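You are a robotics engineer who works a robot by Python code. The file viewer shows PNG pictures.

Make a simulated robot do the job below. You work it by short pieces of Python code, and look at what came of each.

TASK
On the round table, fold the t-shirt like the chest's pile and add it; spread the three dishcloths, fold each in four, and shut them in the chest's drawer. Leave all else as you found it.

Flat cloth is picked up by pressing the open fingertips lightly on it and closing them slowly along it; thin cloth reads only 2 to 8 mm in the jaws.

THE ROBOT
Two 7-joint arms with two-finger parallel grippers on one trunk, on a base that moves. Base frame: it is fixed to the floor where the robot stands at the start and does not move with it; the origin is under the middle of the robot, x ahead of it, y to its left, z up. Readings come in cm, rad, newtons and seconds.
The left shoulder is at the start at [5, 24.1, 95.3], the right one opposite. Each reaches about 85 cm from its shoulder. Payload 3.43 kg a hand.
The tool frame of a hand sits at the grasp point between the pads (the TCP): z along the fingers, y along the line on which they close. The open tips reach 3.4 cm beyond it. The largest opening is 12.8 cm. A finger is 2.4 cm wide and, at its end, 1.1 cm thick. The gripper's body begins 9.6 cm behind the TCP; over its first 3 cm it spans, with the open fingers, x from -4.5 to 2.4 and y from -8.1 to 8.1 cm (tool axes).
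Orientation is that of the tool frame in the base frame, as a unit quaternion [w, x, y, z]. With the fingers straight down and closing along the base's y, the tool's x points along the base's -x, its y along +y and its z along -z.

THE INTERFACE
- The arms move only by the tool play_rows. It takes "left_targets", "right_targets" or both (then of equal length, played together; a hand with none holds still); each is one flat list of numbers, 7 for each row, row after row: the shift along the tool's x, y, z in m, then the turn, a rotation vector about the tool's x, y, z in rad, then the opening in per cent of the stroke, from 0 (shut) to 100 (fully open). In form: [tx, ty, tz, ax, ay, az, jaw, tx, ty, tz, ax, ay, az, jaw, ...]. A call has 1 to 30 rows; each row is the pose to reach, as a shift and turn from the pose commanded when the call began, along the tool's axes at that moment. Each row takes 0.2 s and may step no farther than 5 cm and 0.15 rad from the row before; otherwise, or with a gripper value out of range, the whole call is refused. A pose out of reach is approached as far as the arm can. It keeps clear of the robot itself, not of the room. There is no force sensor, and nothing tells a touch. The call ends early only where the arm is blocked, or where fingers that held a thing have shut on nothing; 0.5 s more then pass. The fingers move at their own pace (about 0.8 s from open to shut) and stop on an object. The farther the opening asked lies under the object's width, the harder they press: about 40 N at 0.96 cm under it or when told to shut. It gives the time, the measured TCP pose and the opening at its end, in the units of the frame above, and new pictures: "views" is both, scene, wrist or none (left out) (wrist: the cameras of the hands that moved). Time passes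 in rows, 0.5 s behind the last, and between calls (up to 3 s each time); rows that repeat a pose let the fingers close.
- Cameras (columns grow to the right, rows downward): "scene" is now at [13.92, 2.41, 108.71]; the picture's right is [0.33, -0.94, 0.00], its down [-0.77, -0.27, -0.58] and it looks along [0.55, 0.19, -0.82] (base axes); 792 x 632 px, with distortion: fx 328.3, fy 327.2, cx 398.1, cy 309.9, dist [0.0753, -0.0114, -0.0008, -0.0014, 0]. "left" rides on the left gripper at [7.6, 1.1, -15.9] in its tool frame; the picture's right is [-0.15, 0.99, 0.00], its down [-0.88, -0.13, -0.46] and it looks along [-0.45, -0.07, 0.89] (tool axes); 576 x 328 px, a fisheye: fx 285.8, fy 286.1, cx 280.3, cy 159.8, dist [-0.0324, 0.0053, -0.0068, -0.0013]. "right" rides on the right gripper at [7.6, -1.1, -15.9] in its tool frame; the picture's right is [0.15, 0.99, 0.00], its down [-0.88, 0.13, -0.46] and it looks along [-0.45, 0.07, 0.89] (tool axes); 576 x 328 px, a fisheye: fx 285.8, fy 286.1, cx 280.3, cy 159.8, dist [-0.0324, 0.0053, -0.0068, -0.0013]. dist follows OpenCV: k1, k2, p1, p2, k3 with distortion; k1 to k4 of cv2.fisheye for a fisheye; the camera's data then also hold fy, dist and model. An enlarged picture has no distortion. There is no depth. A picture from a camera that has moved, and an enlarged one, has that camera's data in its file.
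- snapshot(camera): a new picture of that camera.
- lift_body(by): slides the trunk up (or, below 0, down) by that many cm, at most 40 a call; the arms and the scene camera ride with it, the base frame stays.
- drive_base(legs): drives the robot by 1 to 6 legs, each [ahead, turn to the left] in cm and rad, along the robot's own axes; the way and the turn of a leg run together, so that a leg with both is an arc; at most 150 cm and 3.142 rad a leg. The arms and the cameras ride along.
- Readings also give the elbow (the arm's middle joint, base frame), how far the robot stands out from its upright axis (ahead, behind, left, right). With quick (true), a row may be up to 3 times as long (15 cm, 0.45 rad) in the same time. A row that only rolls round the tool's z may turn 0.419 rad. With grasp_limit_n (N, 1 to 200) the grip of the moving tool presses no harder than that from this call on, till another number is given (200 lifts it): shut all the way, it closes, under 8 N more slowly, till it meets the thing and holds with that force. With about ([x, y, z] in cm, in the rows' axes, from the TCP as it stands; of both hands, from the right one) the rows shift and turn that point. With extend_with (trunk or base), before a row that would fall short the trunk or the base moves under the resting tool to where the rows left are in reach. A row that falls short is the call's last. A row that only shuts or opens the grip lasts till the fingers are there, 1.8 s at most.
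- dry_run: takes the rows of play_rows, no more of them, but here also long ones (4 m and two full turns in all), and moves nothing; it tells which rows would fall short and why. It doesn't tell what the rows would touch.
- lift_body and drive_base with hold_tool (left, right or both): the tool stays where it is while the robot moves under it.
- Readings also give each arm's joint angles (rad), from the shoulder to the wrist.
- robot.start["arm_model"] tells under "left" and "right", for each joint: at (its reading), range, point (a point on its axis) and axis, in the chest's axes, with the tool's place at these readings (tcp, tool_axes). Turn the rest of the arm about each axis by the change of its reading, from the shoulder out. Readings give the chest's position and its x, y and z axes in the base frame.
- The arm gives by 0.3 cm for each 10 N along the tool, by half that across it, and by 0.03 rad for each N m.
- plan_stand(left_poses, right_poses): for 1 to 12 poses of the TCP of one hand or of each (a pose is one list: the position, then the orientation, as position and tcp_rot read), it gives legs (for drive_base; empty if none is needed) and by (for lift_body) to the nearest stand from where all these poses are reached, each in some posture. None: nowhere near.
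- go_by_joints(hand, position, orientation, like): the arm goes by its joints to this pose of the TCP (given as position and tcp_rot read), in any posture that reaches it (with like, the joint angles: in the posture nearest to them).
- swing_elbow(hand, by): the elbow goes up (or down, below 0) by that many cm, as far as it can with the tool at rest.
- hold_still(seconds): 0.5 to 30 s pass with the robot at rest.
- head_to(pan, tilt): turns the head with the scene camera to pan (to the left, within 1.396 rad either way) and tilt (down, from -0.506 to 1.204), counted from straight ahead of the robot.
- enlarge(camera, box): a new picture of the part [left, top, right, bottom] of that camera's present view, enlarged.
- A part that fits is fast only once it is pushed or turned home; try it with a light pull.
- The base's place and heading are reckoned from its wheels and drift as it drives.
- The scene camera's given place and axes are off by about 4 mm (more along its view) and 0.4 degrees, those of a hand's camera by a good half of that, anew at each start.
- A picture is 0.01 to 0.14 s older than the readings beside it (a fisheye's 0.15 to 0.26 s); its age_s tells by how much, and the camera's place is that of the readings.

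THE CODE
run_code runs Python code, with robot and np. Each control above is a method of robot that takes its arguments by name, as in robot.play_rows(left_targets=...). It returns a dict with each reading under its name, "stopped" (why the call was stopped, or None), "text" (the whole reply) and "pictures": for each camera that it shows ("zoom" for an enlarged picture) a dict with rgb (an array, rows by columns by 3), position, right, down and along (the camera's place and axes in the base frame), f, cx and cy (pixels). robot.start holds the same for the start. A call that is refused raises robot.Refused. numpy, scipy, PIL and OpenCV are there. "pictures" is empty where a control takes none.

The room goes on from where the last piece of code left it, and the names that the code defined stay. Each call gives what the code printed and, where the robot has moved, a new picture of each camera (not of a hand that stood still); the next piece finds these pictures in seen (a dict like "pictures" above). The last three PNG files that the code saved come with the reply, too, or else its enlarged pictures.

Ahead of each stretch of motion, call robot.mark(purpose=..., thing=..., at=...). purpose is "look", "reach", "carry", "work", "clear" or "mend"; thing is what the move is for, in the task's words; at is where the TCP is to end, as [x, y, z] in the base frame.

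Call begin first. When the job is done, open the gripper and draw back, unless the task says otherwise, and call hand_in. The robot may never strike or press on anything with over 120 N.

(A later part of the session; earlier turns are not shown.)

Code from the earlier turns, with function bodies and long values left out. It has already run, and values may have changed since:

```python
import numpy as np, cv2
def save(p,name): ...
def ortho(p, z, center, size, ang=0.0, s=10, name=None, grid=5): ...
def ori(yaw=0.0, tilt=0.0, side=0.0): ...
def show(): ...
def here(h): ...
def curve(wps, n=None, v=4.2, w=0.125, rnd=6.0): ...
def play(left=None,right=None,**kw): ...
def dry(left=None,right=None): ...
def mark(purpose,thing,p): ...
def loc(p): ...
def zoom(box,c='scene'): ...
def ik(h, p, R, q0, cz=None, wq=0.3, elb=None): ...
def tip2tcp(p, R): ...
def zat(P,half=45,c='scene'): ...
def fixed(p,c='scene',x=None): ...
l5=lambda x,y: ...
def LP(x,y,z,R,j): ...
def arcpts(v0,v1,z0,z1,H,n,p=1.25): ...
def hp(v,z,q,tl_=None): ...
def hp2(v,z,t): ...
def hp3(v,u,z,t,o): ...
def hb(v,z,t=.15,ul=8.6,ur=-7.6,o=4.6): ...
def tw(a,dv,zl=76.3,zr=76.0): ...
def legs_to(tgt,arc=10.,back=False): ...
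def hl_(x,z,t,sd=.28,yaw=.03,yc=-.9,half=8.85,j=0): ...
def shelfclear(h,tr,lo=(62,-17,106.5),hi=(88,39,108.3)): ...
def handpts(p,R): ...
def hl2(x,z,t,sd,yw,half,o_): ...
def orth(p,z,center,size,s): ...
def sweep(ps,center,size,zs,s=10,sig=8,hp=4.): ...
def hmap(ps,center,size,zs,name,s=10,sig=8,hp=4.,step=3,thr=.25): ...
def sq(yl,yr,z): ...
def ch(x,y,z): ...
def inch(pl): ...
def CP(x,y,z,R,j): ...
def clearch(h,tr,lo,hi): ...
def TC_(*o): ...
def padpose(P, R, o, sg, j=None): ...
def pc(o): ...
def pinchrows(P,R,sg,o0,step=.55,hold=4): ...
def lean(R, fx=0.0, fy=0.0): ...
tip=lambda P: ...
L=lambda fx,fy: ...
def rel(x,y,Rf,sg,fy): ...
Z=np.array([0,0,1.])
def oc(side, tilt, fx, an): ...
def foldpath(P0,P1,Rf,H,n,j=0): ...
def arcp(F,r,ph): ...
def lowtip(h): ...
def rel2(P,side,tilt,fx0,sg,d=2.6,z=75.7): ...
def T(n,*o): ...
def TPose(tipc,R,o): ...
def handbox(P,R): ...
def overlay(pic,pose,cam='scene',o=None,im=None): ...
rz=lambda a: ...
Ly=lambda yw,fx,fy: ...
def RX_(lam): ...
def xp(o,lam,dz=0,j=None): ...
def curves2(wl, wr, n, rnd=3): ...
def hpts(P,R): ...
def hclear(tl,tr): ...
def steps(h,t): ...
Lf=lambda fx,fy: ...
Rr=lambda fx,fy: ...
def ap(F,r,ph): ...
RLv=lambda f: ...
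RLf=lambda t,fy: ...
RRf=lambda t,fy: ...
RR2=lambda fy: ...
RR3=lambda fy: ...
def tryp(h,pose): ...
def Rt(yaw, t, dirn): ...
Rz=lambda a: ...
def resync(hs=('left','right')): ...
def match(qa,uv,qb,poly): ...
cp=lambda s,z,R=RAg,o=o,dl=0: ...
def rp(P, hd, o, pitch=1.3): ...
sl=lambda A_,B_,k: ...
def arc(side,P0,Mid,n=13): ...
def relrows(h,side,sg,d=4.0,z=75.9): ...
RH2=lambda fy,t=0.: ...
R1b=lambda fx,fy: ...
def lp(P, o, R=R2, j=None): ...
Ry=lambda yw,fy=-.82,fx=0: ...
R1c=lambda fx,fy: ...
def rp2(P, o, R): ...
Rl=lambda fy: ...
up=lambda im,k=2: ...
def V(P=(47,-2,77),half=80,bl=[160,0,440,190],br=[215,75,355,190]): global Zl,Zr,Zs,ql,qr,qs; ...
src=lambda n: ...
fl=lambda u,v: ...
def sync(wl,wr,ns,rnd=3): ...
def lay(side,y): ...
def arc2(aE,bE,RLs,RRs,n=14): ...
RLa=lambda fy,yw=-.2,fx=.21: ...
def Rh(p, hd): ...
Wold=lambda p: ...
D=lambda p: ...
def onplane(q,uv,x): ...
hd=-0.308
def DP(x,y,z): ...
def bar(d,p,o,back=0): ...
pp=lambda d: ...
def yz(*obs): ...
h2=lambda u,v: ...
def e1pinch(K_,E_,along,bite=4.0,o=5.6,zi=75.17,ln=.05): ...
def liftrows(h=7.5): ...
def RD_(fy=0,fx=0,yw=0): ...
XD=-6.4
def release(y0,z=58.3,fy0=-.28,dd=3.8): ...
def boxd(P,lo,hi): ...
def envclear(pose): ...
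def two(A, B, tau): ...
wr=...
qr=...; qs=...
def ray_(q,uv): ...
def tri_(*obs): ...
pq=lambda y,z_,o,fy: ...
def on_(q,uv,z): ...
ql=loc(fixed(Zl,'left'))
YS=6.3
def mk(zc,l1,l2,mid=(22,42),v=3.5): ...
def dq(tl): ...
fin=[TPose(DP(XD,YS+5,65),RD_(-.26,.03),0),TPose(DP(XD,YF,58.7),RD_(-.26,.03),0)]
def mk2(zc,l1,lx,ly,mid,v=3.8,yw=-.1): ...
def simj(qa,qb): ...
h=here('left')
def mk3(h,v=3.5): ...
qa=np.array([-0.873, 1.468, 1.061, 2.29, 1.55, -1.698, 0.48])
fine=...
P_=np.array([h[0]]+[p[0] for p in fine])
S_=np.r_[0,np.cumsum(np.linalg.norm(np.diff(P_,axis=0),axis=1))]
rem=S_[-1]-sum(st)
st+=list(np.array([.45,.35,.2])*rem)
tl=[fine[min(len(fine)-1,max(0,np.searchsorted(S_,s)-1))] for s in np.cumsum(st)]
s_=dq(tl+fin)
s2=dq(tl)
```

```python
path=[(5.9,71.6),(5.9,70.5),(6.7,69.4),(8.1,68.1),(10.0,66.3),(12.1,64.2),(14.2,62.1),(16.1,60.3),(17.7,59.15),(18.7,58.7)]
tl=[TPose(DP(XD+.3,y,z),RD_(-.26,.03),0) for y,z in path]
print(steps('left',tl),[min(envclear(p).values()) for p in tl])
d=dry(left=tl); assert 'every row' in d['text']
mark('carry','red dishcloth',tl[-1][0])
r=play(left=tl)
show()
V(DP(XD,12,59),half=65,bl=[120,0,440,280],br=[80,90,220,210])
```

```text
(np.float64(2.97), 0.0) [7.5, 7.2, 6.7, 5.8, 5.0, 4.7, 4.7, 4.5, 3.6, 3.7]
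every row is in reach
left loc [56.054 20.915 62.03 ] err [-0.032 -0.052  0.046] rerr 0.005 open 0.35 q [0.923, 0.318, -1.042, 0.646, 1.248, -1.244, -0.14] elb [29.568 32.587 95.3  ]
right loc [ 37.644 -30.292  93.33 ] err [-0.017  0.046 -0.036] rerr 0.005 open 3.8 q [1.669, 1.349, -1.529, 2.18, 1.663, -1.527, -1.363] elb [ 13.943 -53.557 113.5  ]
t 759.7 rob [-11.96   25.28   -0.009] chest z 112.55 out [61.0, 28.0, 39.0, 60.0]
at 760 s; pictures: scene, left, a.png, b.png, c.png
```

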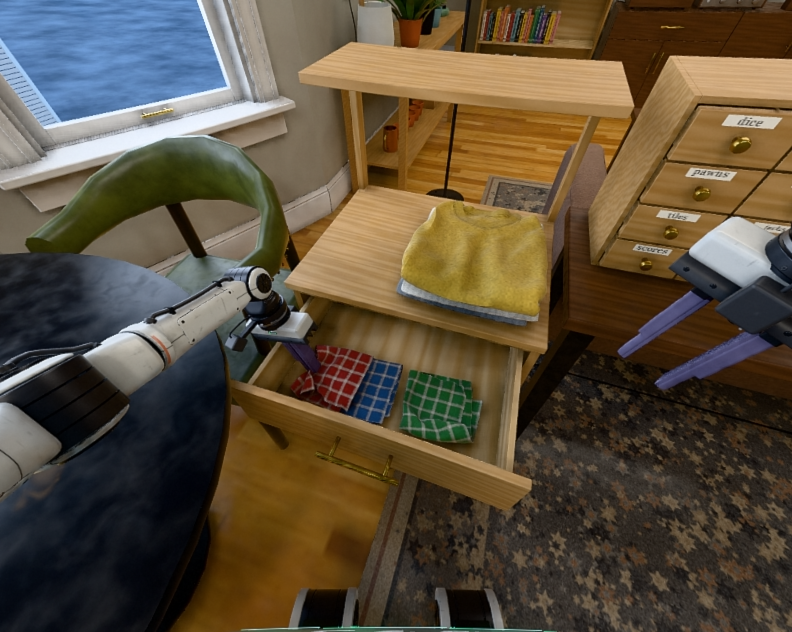

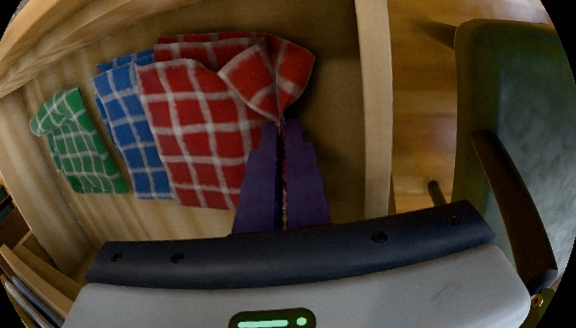

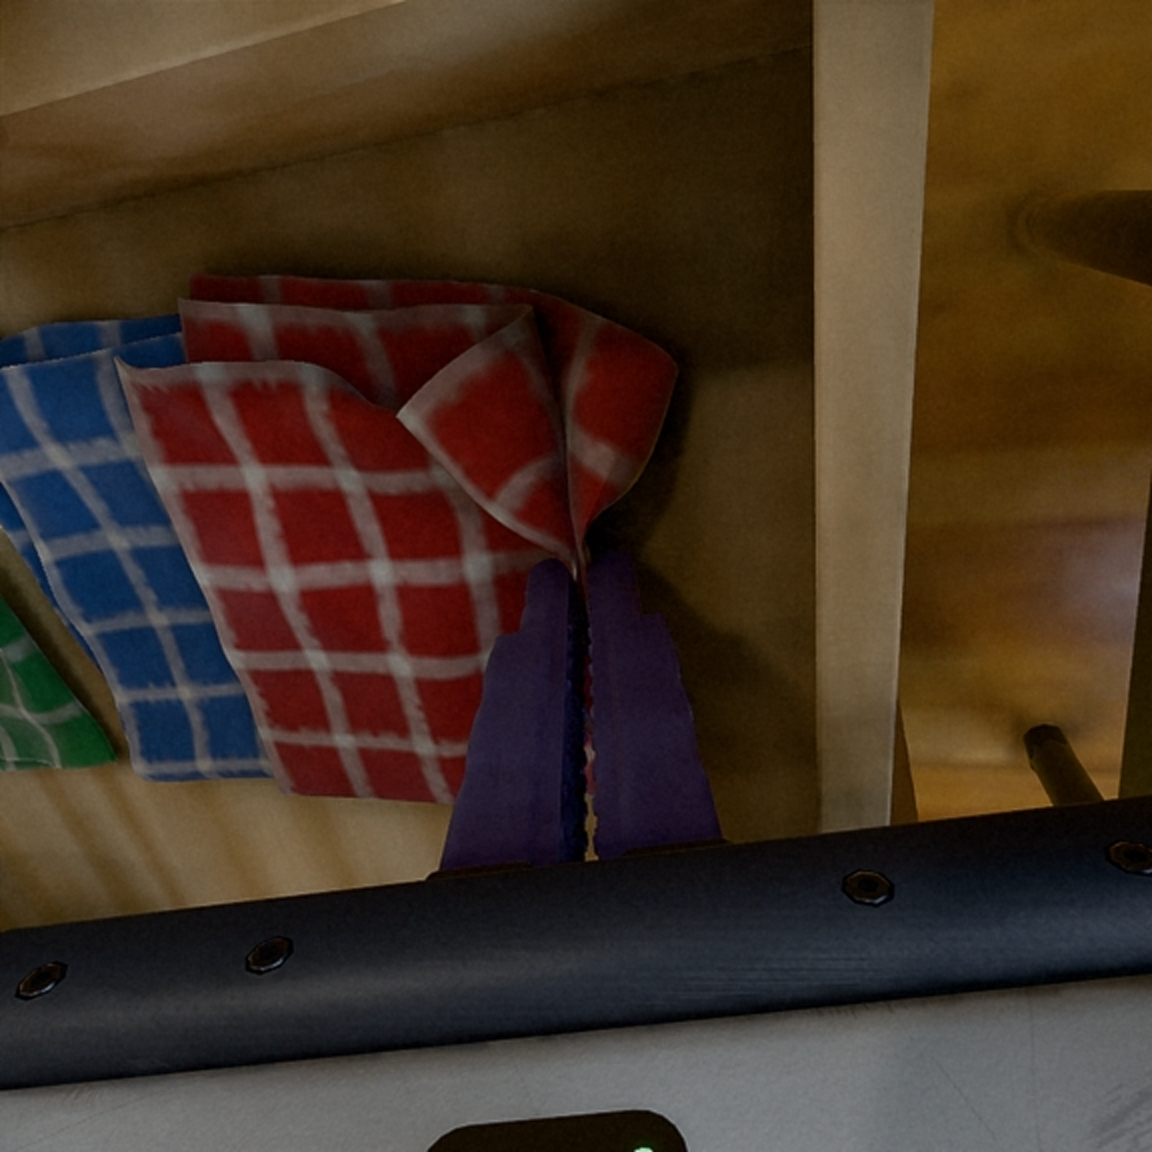

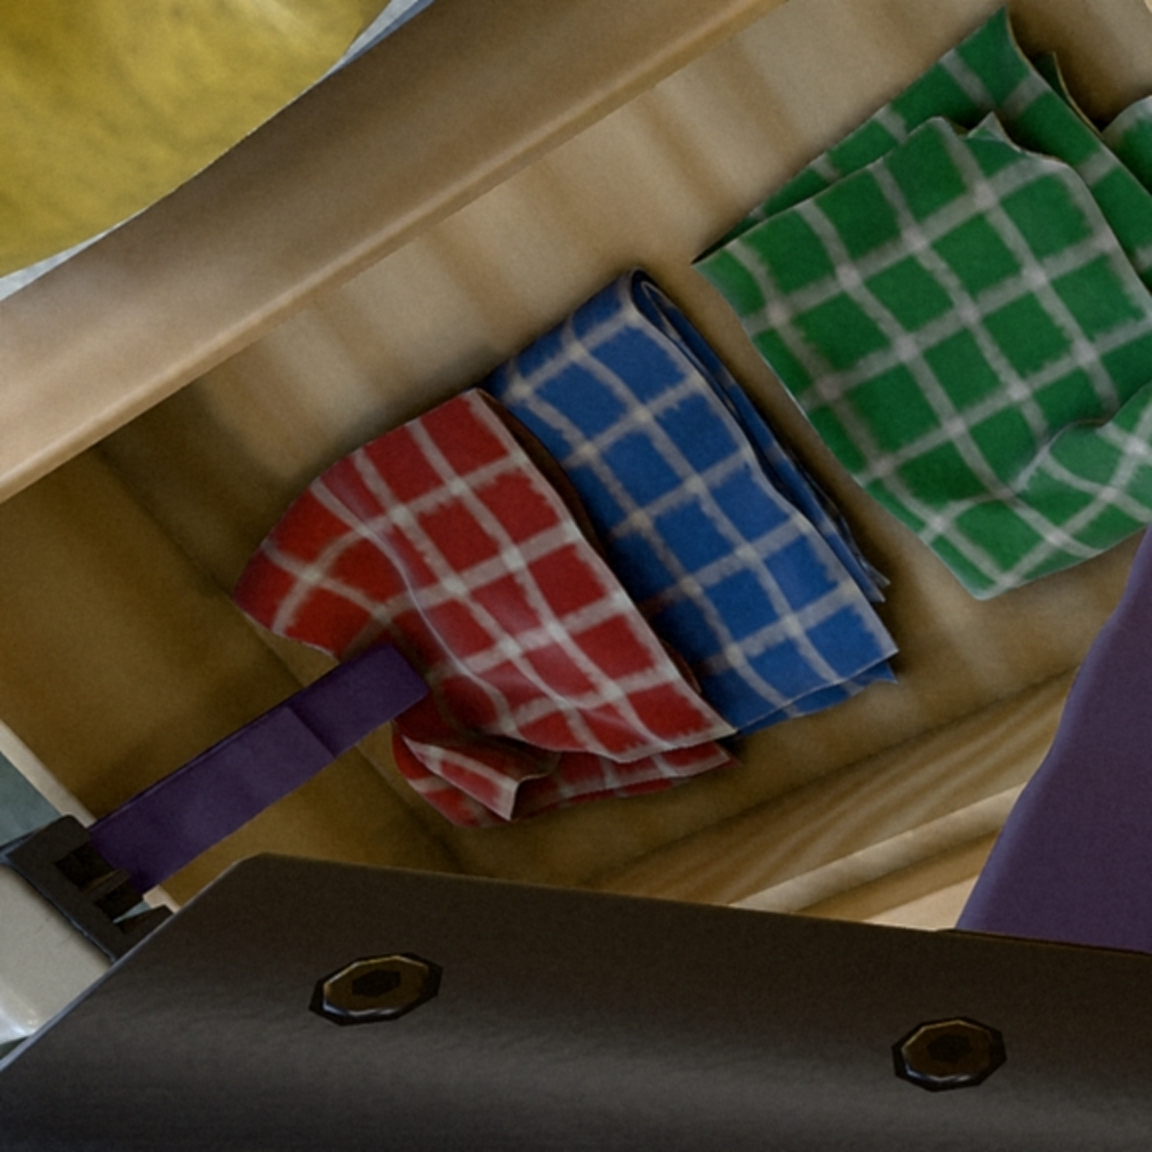

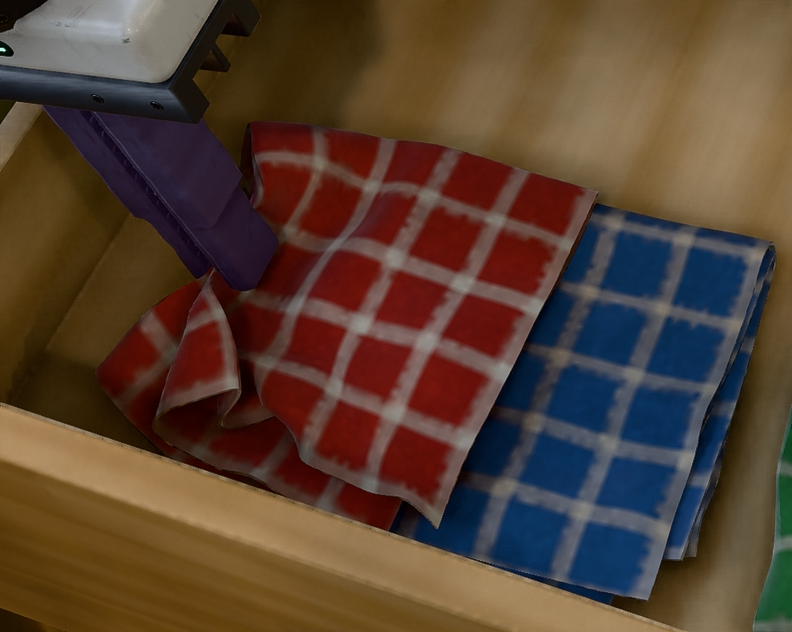

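```python
pq=lambda y,z_,o,fy,x=XD+.3:padpose(DP(x,y,z_),RD_(fy,.02),o,-1)
tl=[pq(18.45,58.7,1.5,-.19),pq(18.45,58.65,2.8,-.06),pq(18.7,58.7,2.8,0),pq(19.0,59.8,2.8,.03),pq(19.0,62.5,2.8,.03),pq(18.5,66.3,2.8,.02),pq(17.5,70,2.8,0,XD-.5)]
print(steps('left',tl),[min(envclear(p).values()) for p in tl])
d=dry(left=tl); assert 'every row' in d['text']
mark('clear','red dishcloth',tl[-1][0])
r=play(left=tl)
show()
V(DP(XD,13,59),half=60,bl=[150,10,400,220],br=[80,90,220,210])
```

```text
(np.float64(3.87), 0.13) [3.7, 4.0, 4.2, 3.9, 3.9, 4.4, 6.3]
every row is in reach
left loc [55.278 20.508 73.51 ] err [-0.019 -0.003  0.088] rerr 0.003 open 2.85 q [1.049, 0.485, -1.173, 1.222, 1.089, -1.517, 0.34] elb [29.926 37.291 99.1  ]
right loc [ 37.644 -30.282  93.34 ] err [-0.017  0.056 -0.026] rerr 0.005 open 3.8 q [1.669, 1.349, -1.527, 2.18, 1.665, -1.529, -1.363] elb [ 13.943 -53.557 113.5  ]
t 761.8 rob [-11.96   25.28   -0.009] chest z 112.52 out [60.0, 28.0, 44.0, 60.0]
at 762 s; pictures: scene, left, a.png, b.png, c.png
```

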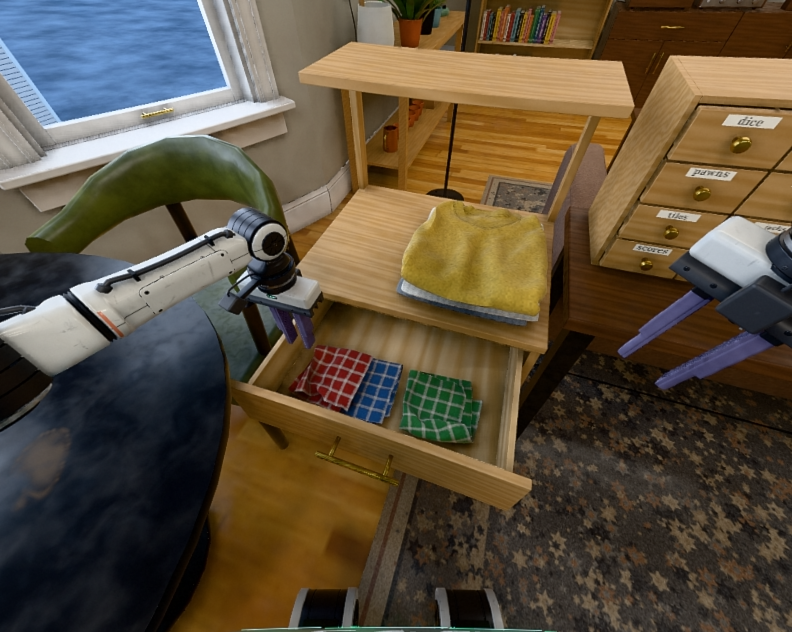

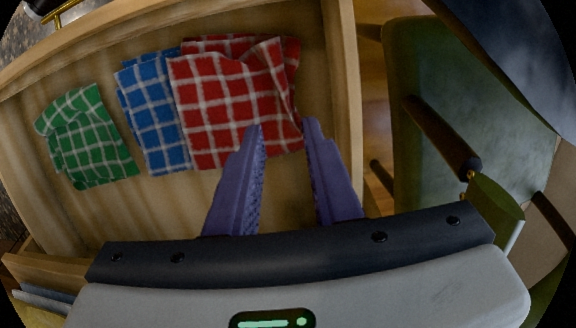

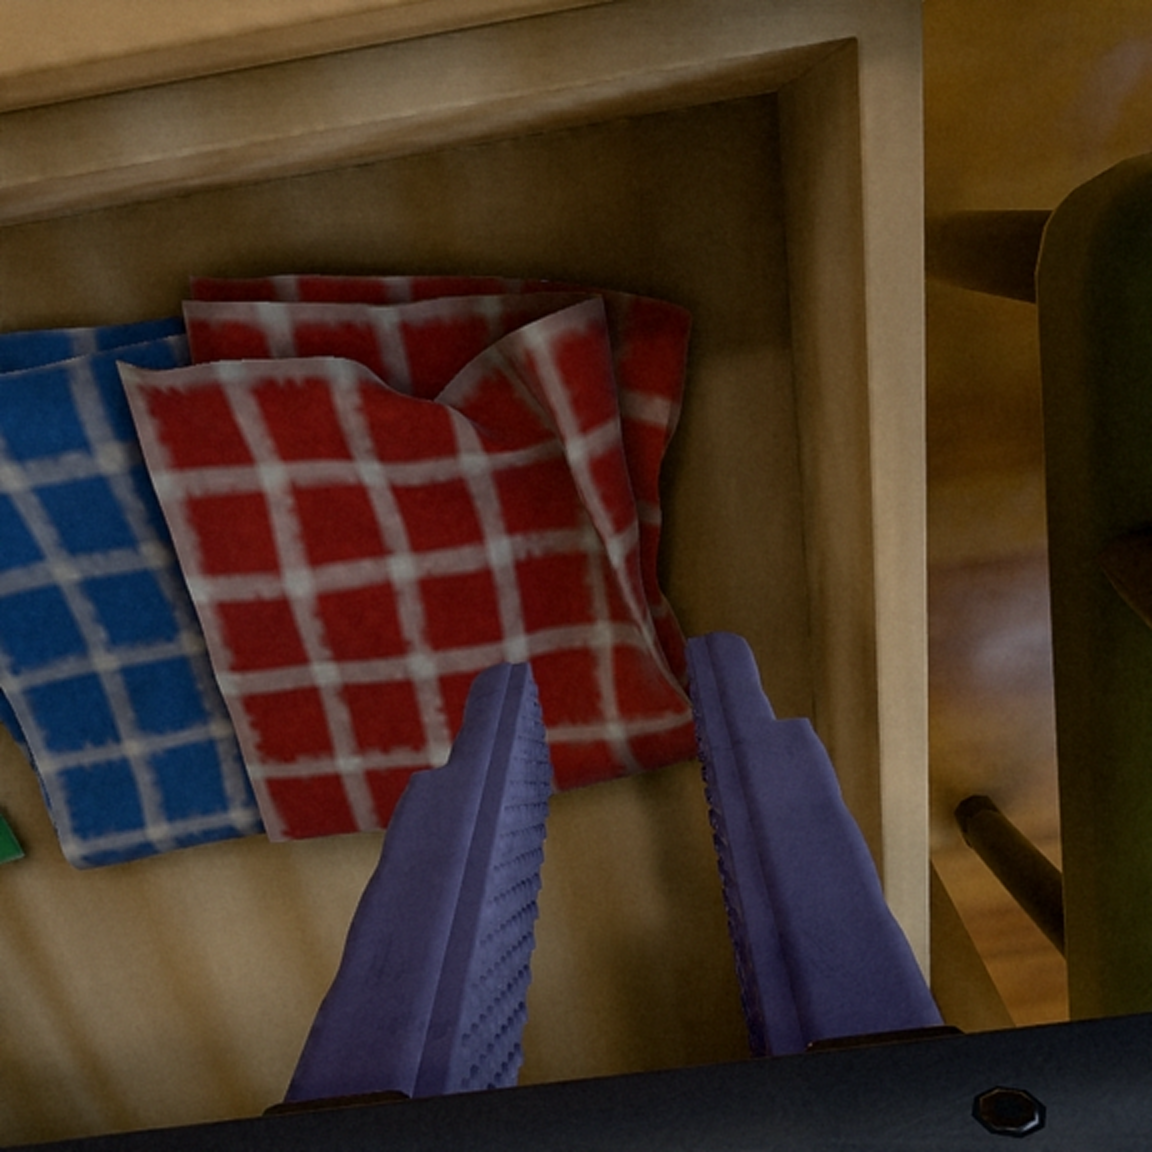

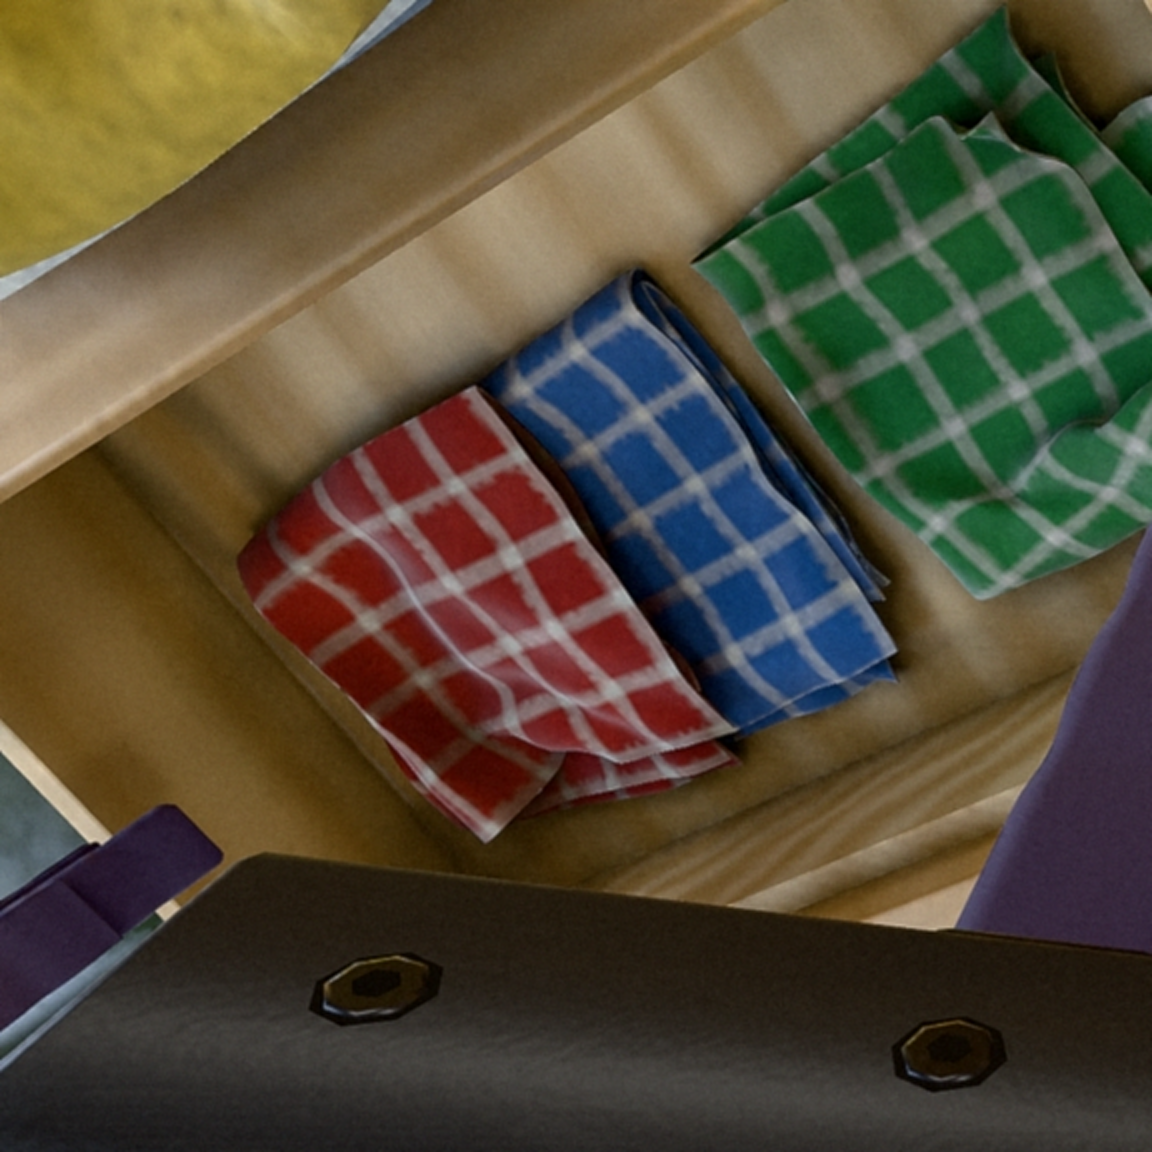

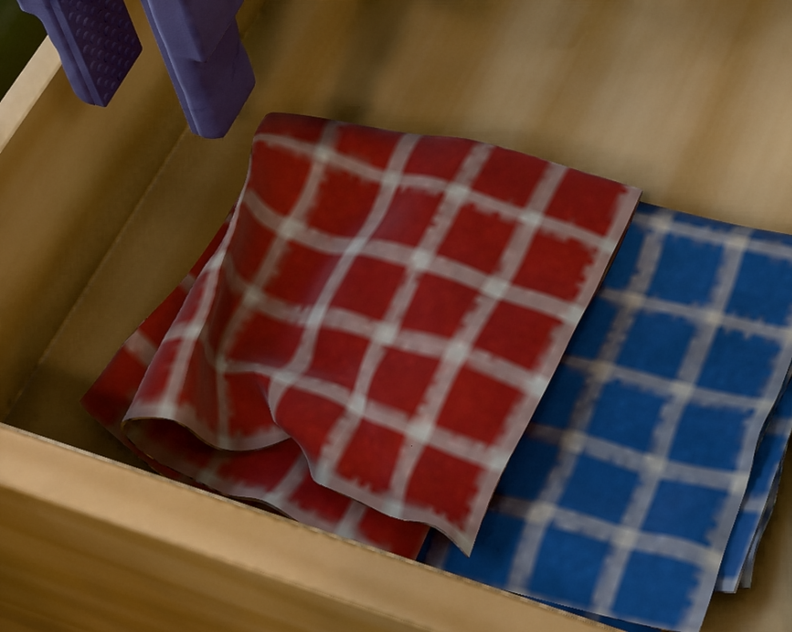

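```python
for nm,o in [('top',[(qs,(470,555)),(qr,h2(736,733)),(ql,h2(117,360))]),('2nd',[(qr,h2(730,760)),(ql,h2(183,300))]),('3rd',[(qr,h2(742,765)),(ql,h2(192,276))]),('far',[(qs,(640,190)),(qr,h2(476,386)),(ql,h2(272,840))]),('toproll',[(qs,(122,424)),(qr,h2(486,841)),(ql,h2(601,296))]),('lowroll',[(qs,(82,400)),(ql,h2(690,315))]),('rollmid',[(qs,(188,330)),(qr,h2(428,778)),(ql,h2(590,445))]),('rollmid2',[(qs,(213,262)),(qr,h2(372,718)),(ql,h2(618,545))]),('K',[(qs,(268,114)),(qr,h2(238,560))]),('x',[(qs,(388,332)),(qr,h2(553,630)),(ql,h2(298,582))])]:
    p,e=tri_(*o); print(nm,D(p).round(1),e)
Zl=zoom([20,10,380,220],'left'); ql2=loc(fixed(Zl,'left'))
ortho(ql2,58.3,DP(-6,1,58.3),(52,26),ang=hd,s=20,name='a.png')
Zs=zat(DP(-6,0,58),130); save(Zs['rgb'],'b.png')
```

```text
top [-13.6   7.   58.8] [0.1  0.09 0.02]
2nd [-14.7   8.8  57.9] [0.01 0.01]
3rd [-15.2   9.   57.3] [0.02 0.02]
far [ 1.   6.7 58.7] [0.16 0.11 0.07]
toproll [-13.2  19.6  59.3] [0.07 0.05 0.06]
lowroll [-12.5  21.8  58.5] [0.03 0.03]
rollmid [-9.8 18.8 60.2] [0.14 0.09 0.07]
rollmid2 [-7.1 19.3 60. ] [0.22 0.13 0.18]
K [ 0.3 21.5 58. ] [0.11 0.11]
x [-7.5 11.1 59.7] [1.51 0.98 0.8 ]
at 762 s; pictures: a.png, b.png
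```

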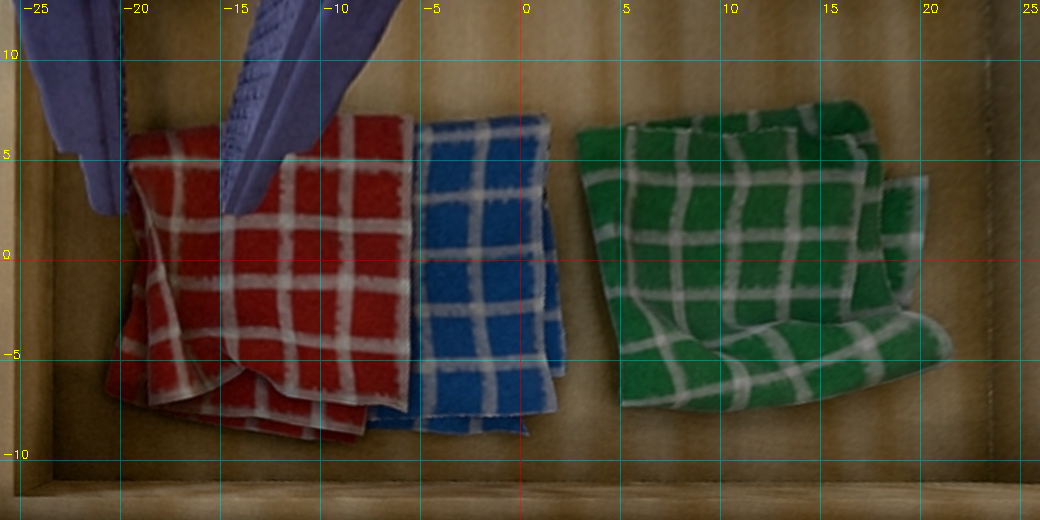

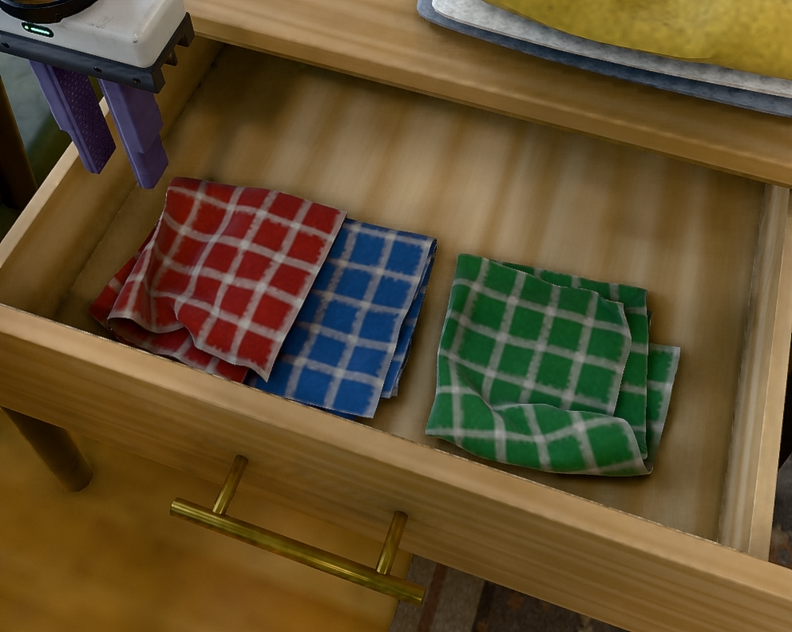

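```python
V(DP(-5,-13,58),half=50,bl=[25,75,145,200],br=[165,75,255,175])
```

```text
at 762 s; pictures: a.png, b.png, c.png
```

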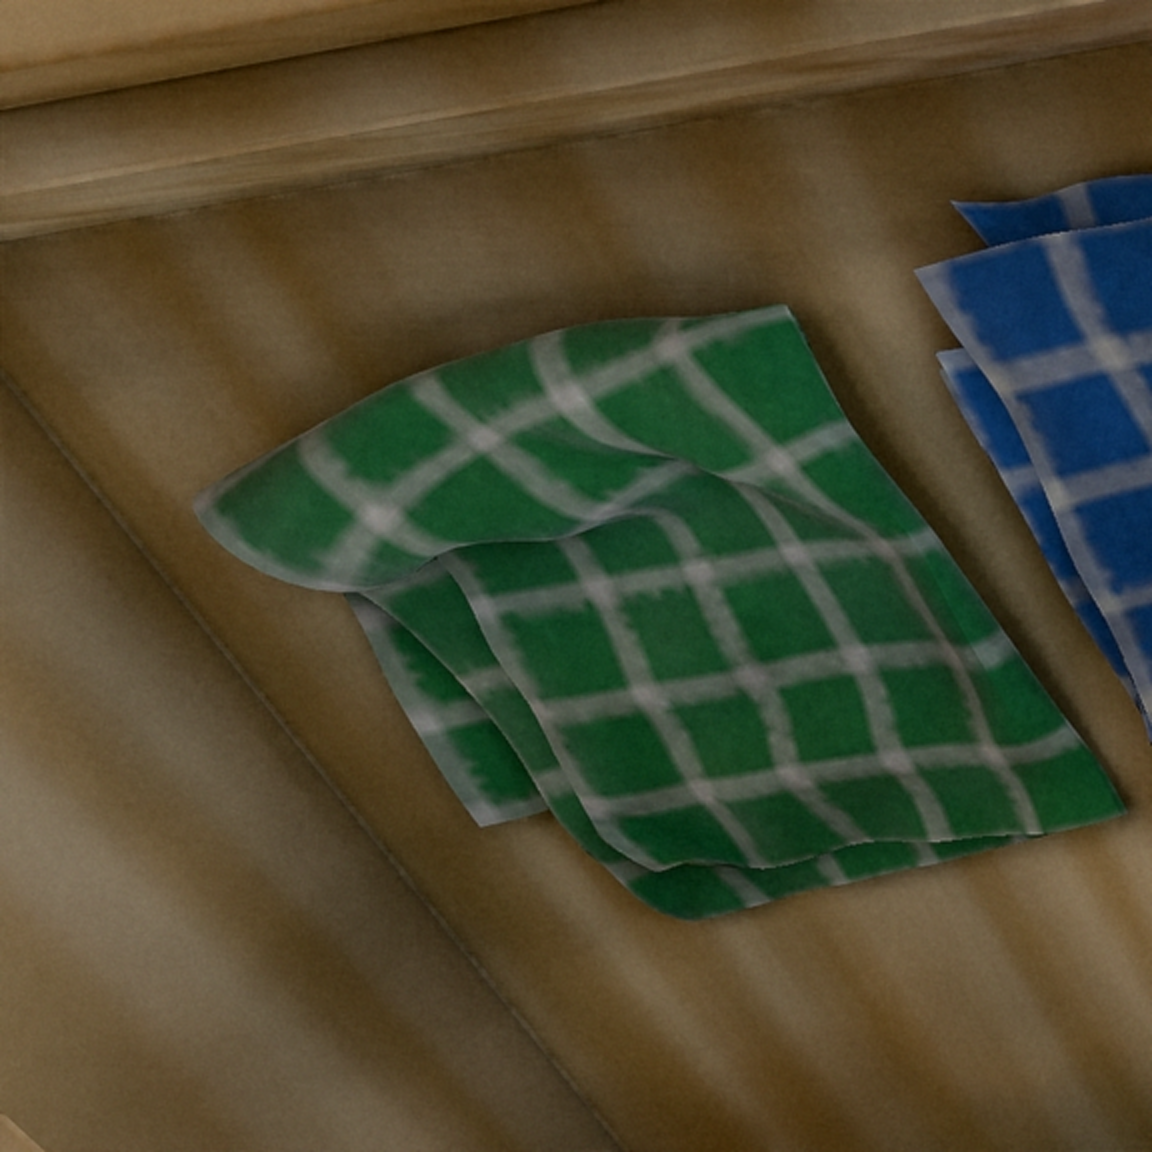

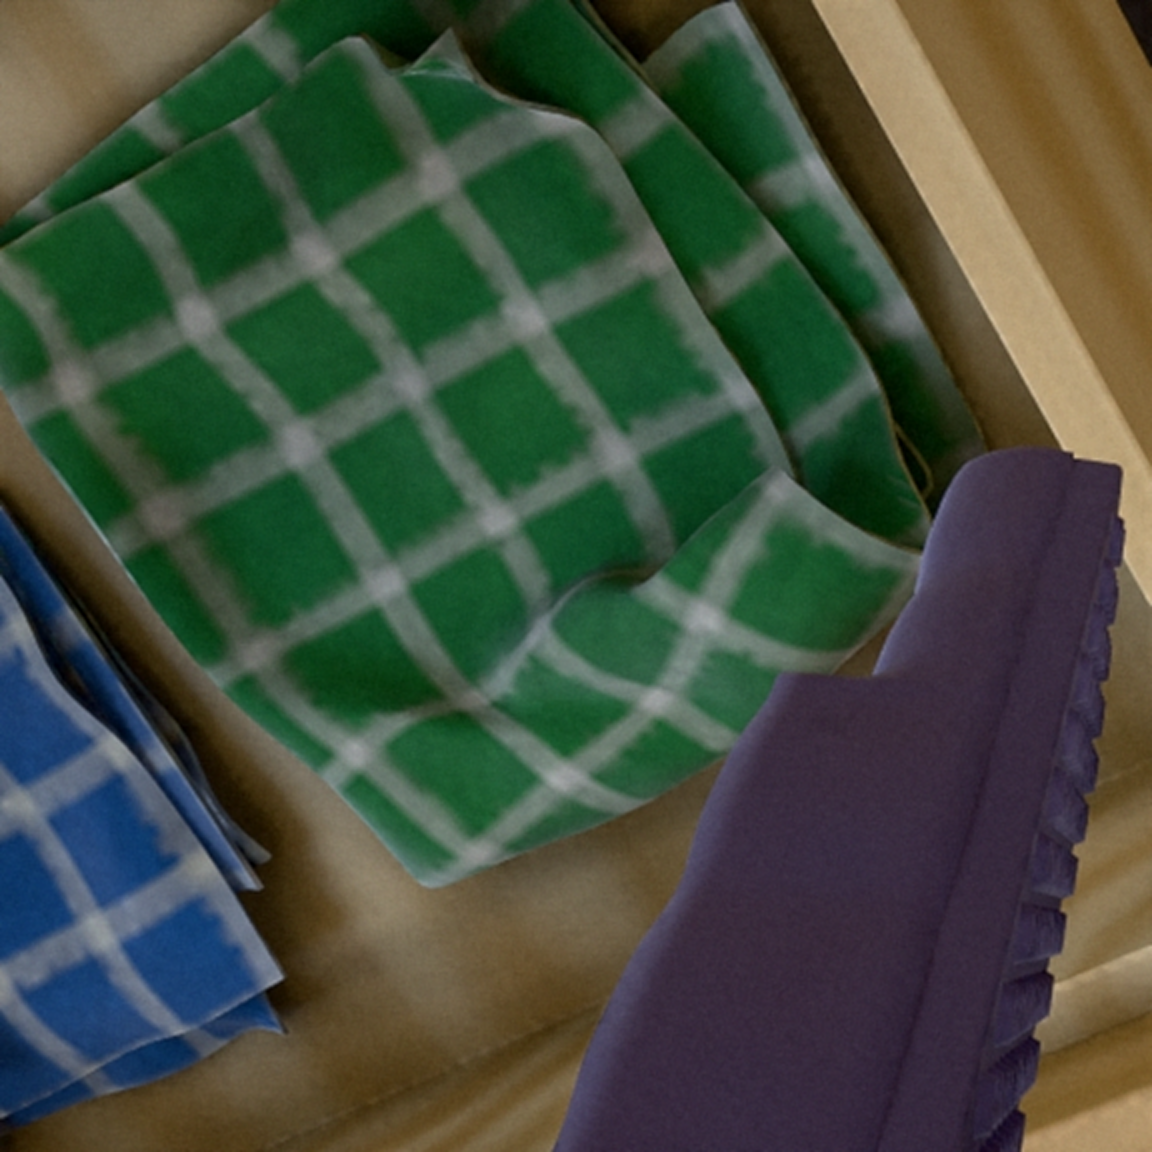

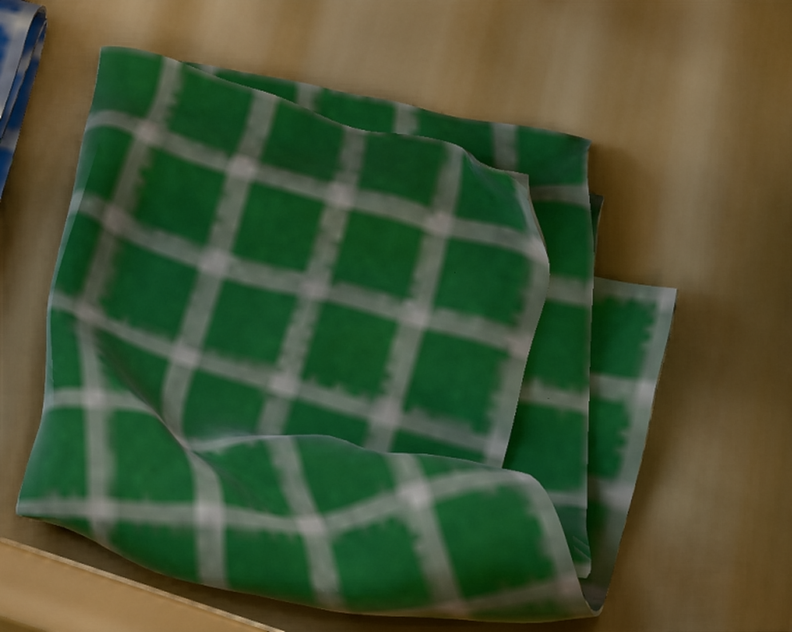

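```python
Zr=zoom([175,55,245,125],'right'); qr=loc(fixed(Zr,'right')); save(up(Zr['rgb']),'a.png')
Zs=zat(DP(-0.5,-17,58),22); qs=loc(fixed(Zs,'scene')); save(Zs['rgb'],'b.png')
Zs2=zat(DP(-12.5,0,58),22); qs2=loc(fixed(Zs2,'scene')); save(Zs2['rgb'],'c.png')
```

```text
at 762 s; pictures: a.png, b.png, c.png
```

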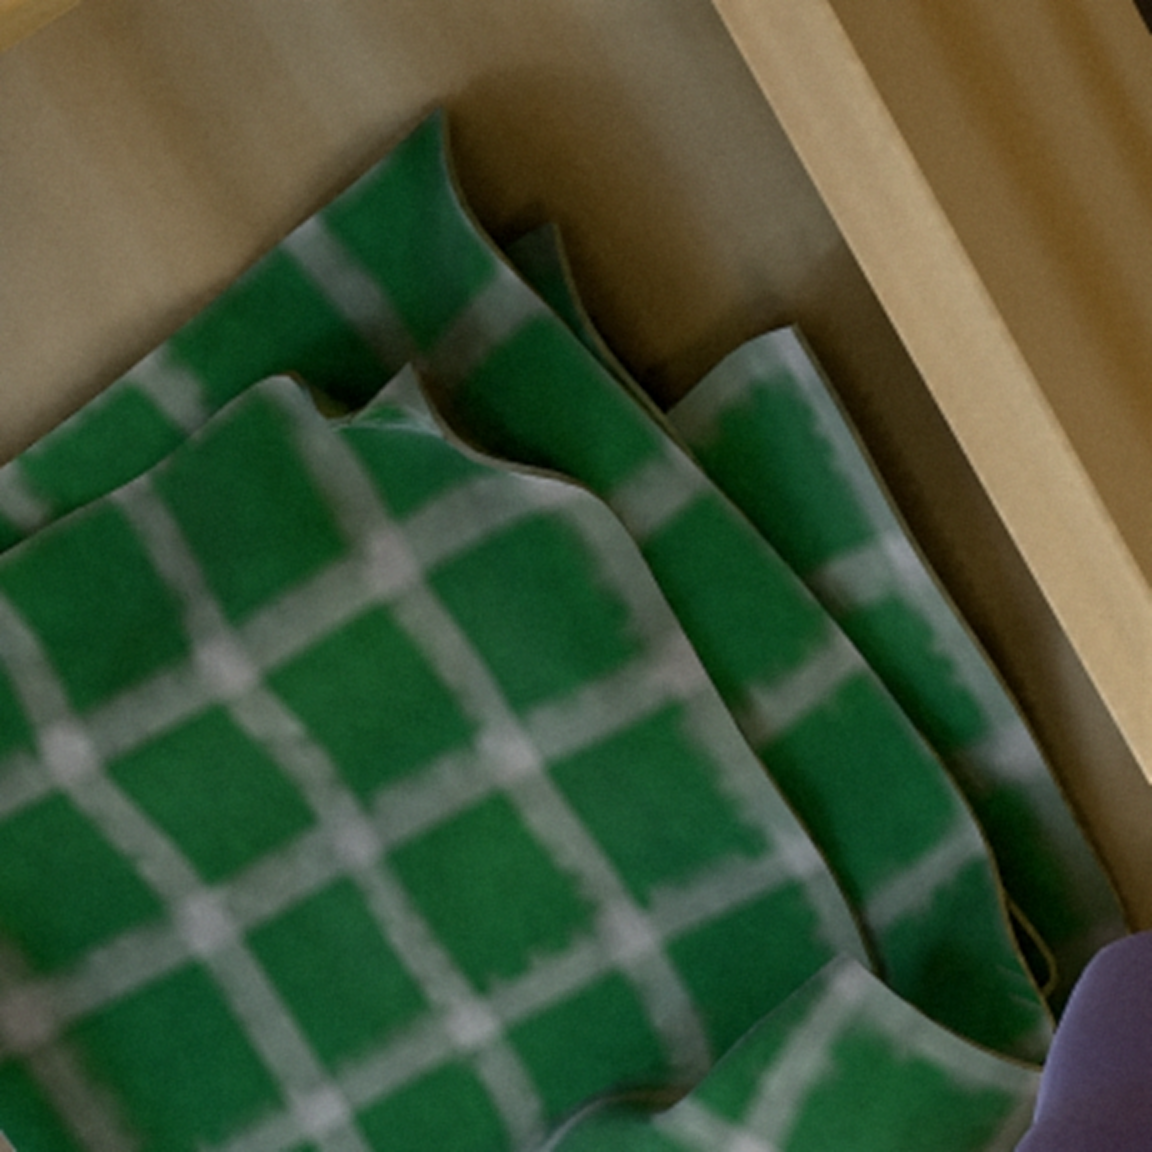

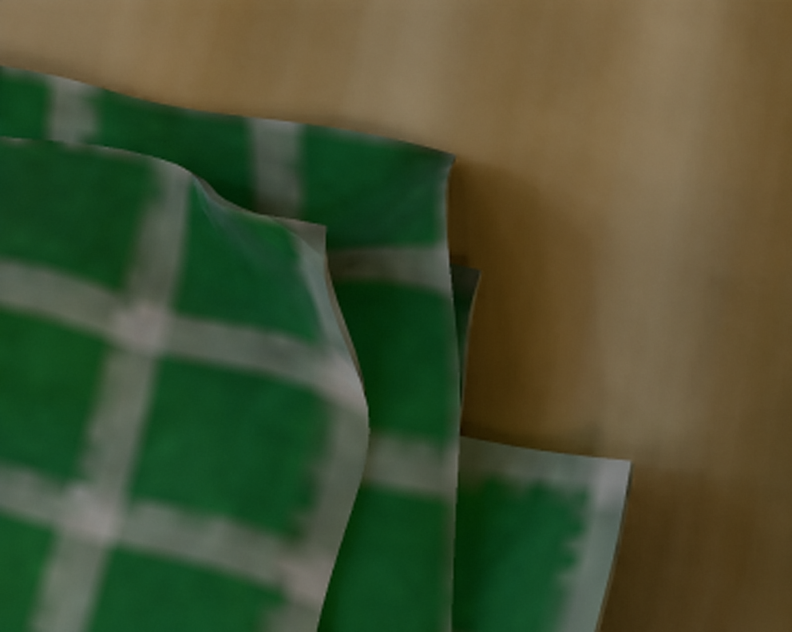

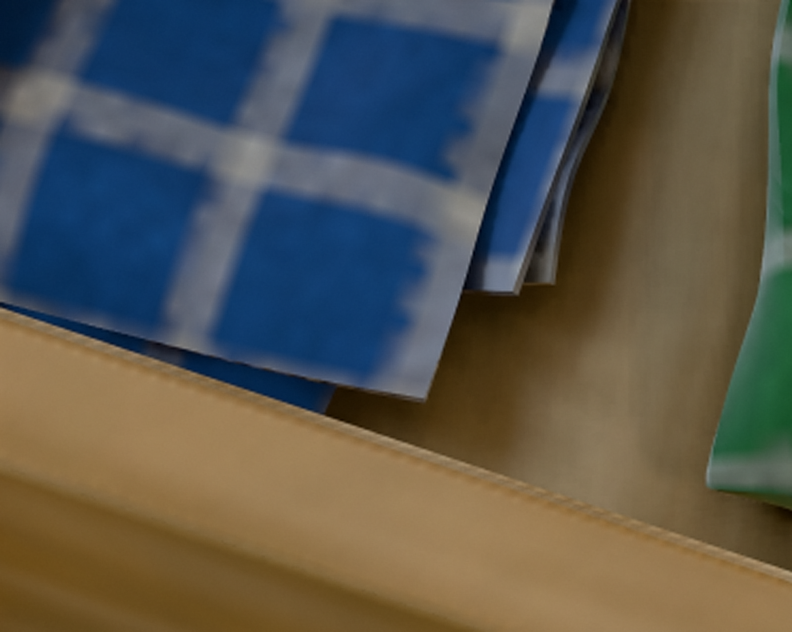

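```python
G=[]
for nm,a,b in [('top',(326,226),(410,364)),('2nd',(455,156),(441,107)),('3rd',(479,271),(554,224)),('bottom',(631,461),(794,326))]:
    p,e=tri_((qs,a),(qr,h2(*b))); G.append(D(p)); print(nm,D(p).round(2),e)
G=np.array(G); print(np.linalg.norm(G[:,None,:2]-G[None,:,:2],axis=2).round(1))
for nm,a,z in [('b top',(425,401),58.3),('b 3',(519,294),57.6),('b 4',(555,284),57.3)]:
    print(nm,D(on_(qs2,a,z)).round(1))
```

```text
top [  0.2  -15.43  58.55] [0.08 0.08]
2nd [  2.67 -17.03  57.18] [0.07 0.07]
3rd [  0.82 -17.65  57.45] [0.09 0.09]
bottom [ -1.67 -20.03  58.02] [0.08 0.08]
[[0.  2.9 2.3 5. ]
 [2.9 0.  2.  5.3]
 [2.3 2.  0.  3.4]
 [5.  5.3 3.4 0. ]]
b top [-13.6  -0.7  58.3]
b 3 [-11.6  -1.3  57.6]
b 4 [-11.2  -1.6  57.3]
at 762 s; pictures: none, as the robot has not moved
```

```python
for tau in (0,.3,.5):
    R=ori(np.pi/2,-tau); print(tau,R.round(2).tolist(),(tip2tcp(np.zeros(3),R)+R[:,2]*3.4).round(2))
for k,v in list(globals().items()):
    if isinstance(v,list) and len(v)>2 and isinstance(v[0],tuple) and len(v[0])==3 and isinstance(v[0][1],np.ndarray) and v[0][1].shape==(3,3):
        zz=[tip(p)[2] for p in v]
        if min(zz)<60: print(k,len(v),D(tip(v[0])).round(1),D(tip(v[-1])).round(1))
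print({k:globals()[k] for k in ('tau','A0','A1','B0','B1') if k in globals()})
```

```text
0 [[-0.0, -1.0, 0.0], [-1.0, 0.0, 0.0], [0.0, 0.0, -1.0]] [0. 0. 0.]
0.3 [[-0.0, -1.0, -0.0], [-0.96, 0.0, -0.3], [0.3, 0.0, -0.96]] [-0.   -1.1   0.34]
0.5 [[-0.0, -1.0, -0.0], [-0.88, 0.0, -0.48], [0.48, 0.0, -0.88]] [-0.   -1.01  0.55]
t 21 [ -8.1 -32.8  91. ] [ -2.7 -15.3  59.8]
tl 7 [-6.  19.2 58.6] [-6.8 18.9 70. ]
wr 4 [ -8.1 -32.8  91. ] [ -2.7 -15.3  59.8]
{'tau': 0.5, 'A0': array([ -6.8, -17.9,  57. ]), 'A1': array([ -2.9, -17.9,  57.2]), 'B0': array([ -0.8, -11.2,  57.2]), 'B1': array([ -1.1 , -12.4 ,  57.42])}
at 762 s; pictures: none, as the robot has not moved
```

```python
for p in wr: print(D(tip(p)).round(1),(Rz(-hd)@p[1])[:,2].round(2),(Rz(-hd)@p[1])[:,1].round(2),round(p[2]))
tau=.5
A0=np.array([-3.4,-19.1,57.2]); A1=np.array([-2.3,-19.1,57.22]); B0=np.array([0.0,-13.3,57.45]); B1=np.array([-.5,-15.6,57.45])
for A,B in [(A0,B0),(A1,B1)]:
    p=two(A,B,tau); print(D(tip(p)).round(1),round(p[2]*.128,1),envclear(p))
hr=here('right'); hl=here('left')
pre=two(A0+Z*2.6,B0+Z*2.6,tau)
mid=two(A0+np.array([-4.5,1,13]),B0+np.array([-4.5,1,13]),tau*.9)
hi=(two(A0+np.array([-5.5,-4,23]),B0+np.array([-5.5,-4,23]),tau*.6)[0],sl(hr[1],mid[1],.55),pc(5))
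tr=curve([hr,hi,mid,pre],v=3.2,rnd=4)
Bp=bar(24,pp(24),3.4,back=6.5)
wl=[hl,TPose(DP(-9,14.5,76),sl(hl[1],Bp[1],.25),3.2),TPose(DP(-22,5,77),sl(hl[1],Bp[1],.8),3.4),bar(24,pp(24),3.4,back=11),Bp]
tl=curve(wl,v=3.2,rnd=4)
n=max(len(tl),len(tr)); tl=curve(wl,n=n,rnd=4); tr=curve([hr,hi,mid,pre],n=n,rnd=4)
print(n,steps('left',tl),steps('right',tr))
for a,b,c in zip(tl,tr,hclear(tl,tr)): print(D(tip(a)).round(1),min(envclear(a).values()),'|',D(tip(b)).round(1),min(envclear(b).values()),c)
d=dry(left=tl,right=tr)
```

```text
[ -8.1 -32.8  91. ] [ 0.06  0.12 -0.99] [-0.59 -0.8  -0.14] 27
[ -6.4 -20.   86.7] [ 0.2  -0.1  -0.98] [-0.64 -0.77 -0.05] 47
[ -4.7 -16.3  73.8] [ 0.25 -0.19 -0.95] [-0.66 -0.75 -0.02] 63
[ -2.7 -15.3  59.8] [ 0.25 -0.19 -0.95] [-0.66 -0.75 -0.02] 63
[ -0.8 -16.7  57.9] 5.7 {'slab': 3.9, 'pile': 4.5, 'front': 1.6, 'fw': 2.2, 'rw': 3.7, 'lw': 27.5}
[ -0.5 -17.8  57.9] 2.9 {'slab': 4.0, 'pile': 4.5, 'front': 1.8, 'fw': 2.3, 'rw': 2.0, 'lw': 29.3}
16 (np.float64(3.56), 0.118) (np.float64(2.79), 0.053)
[-7.1 18.3 70.8] 7.3 | [ -7.9 -33.7  89.5] 17.0 37.4
[-7.7 17.  72.5] 9.3 | [ -7.7 -31.8  88.2] 15.5 32.1
[-8.4 15.8 74.3] 10.9 | [ -7.4 -29.6  86.6] 14.1 26.5
[-9.2 14.5 75.7] 10.8 | [ -7.1 -27.3  85.1] 13.2 21.4
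[-10.8  13.2  76.1] 9.7 | [ -6.9 -25.1  83.6] 12.7 17.4
[-12.5  12.   76.2] 8.6 | [ -6.6 -22.9  82.1] 12.3 14.7
[-14.2  10.8  76.3] 7.6 | [ -6.3 -20.9  80.4] 11.2 13.7
[-15.9   9.5  76.5] 7.0 | [ -6.1 -19.4  78.2] 10.1 12.8
[-17.6   8.2  76.6] 6.7 | [ -5.8 -18.3  75.8] 9.4 11.4
[-19.4   7.   76.7] 6.8 | [ -5.6 -17.1  73.4] 9.1 10.0
[-21.1   5.7  76.8] 7.0 | [ -5.2 -16.2  71. ] 8.9 8.2
[-23.    4.1  75.8] 6.6 | [ -4.3 -16.   68.6] 7.6 6.3
[-25.    2.4  73.6] 6.2 | [ -3.2 -16.2  66. ] 5.1 6.6
[-26.9   0.6  71.2] 7.0 | [ -2.2 -16.4  63.5] 3.2 9.2
[-26.7   0.   68.2] 6.6 | [ -1.2 -16.6  61.4] 3.0 9.3
[-26.    0.   66.6] 5.9 | [ -0.8 -16.7  60.5] 2.7 9.0
every row is in reach
at 762 s; pictures: scene
```

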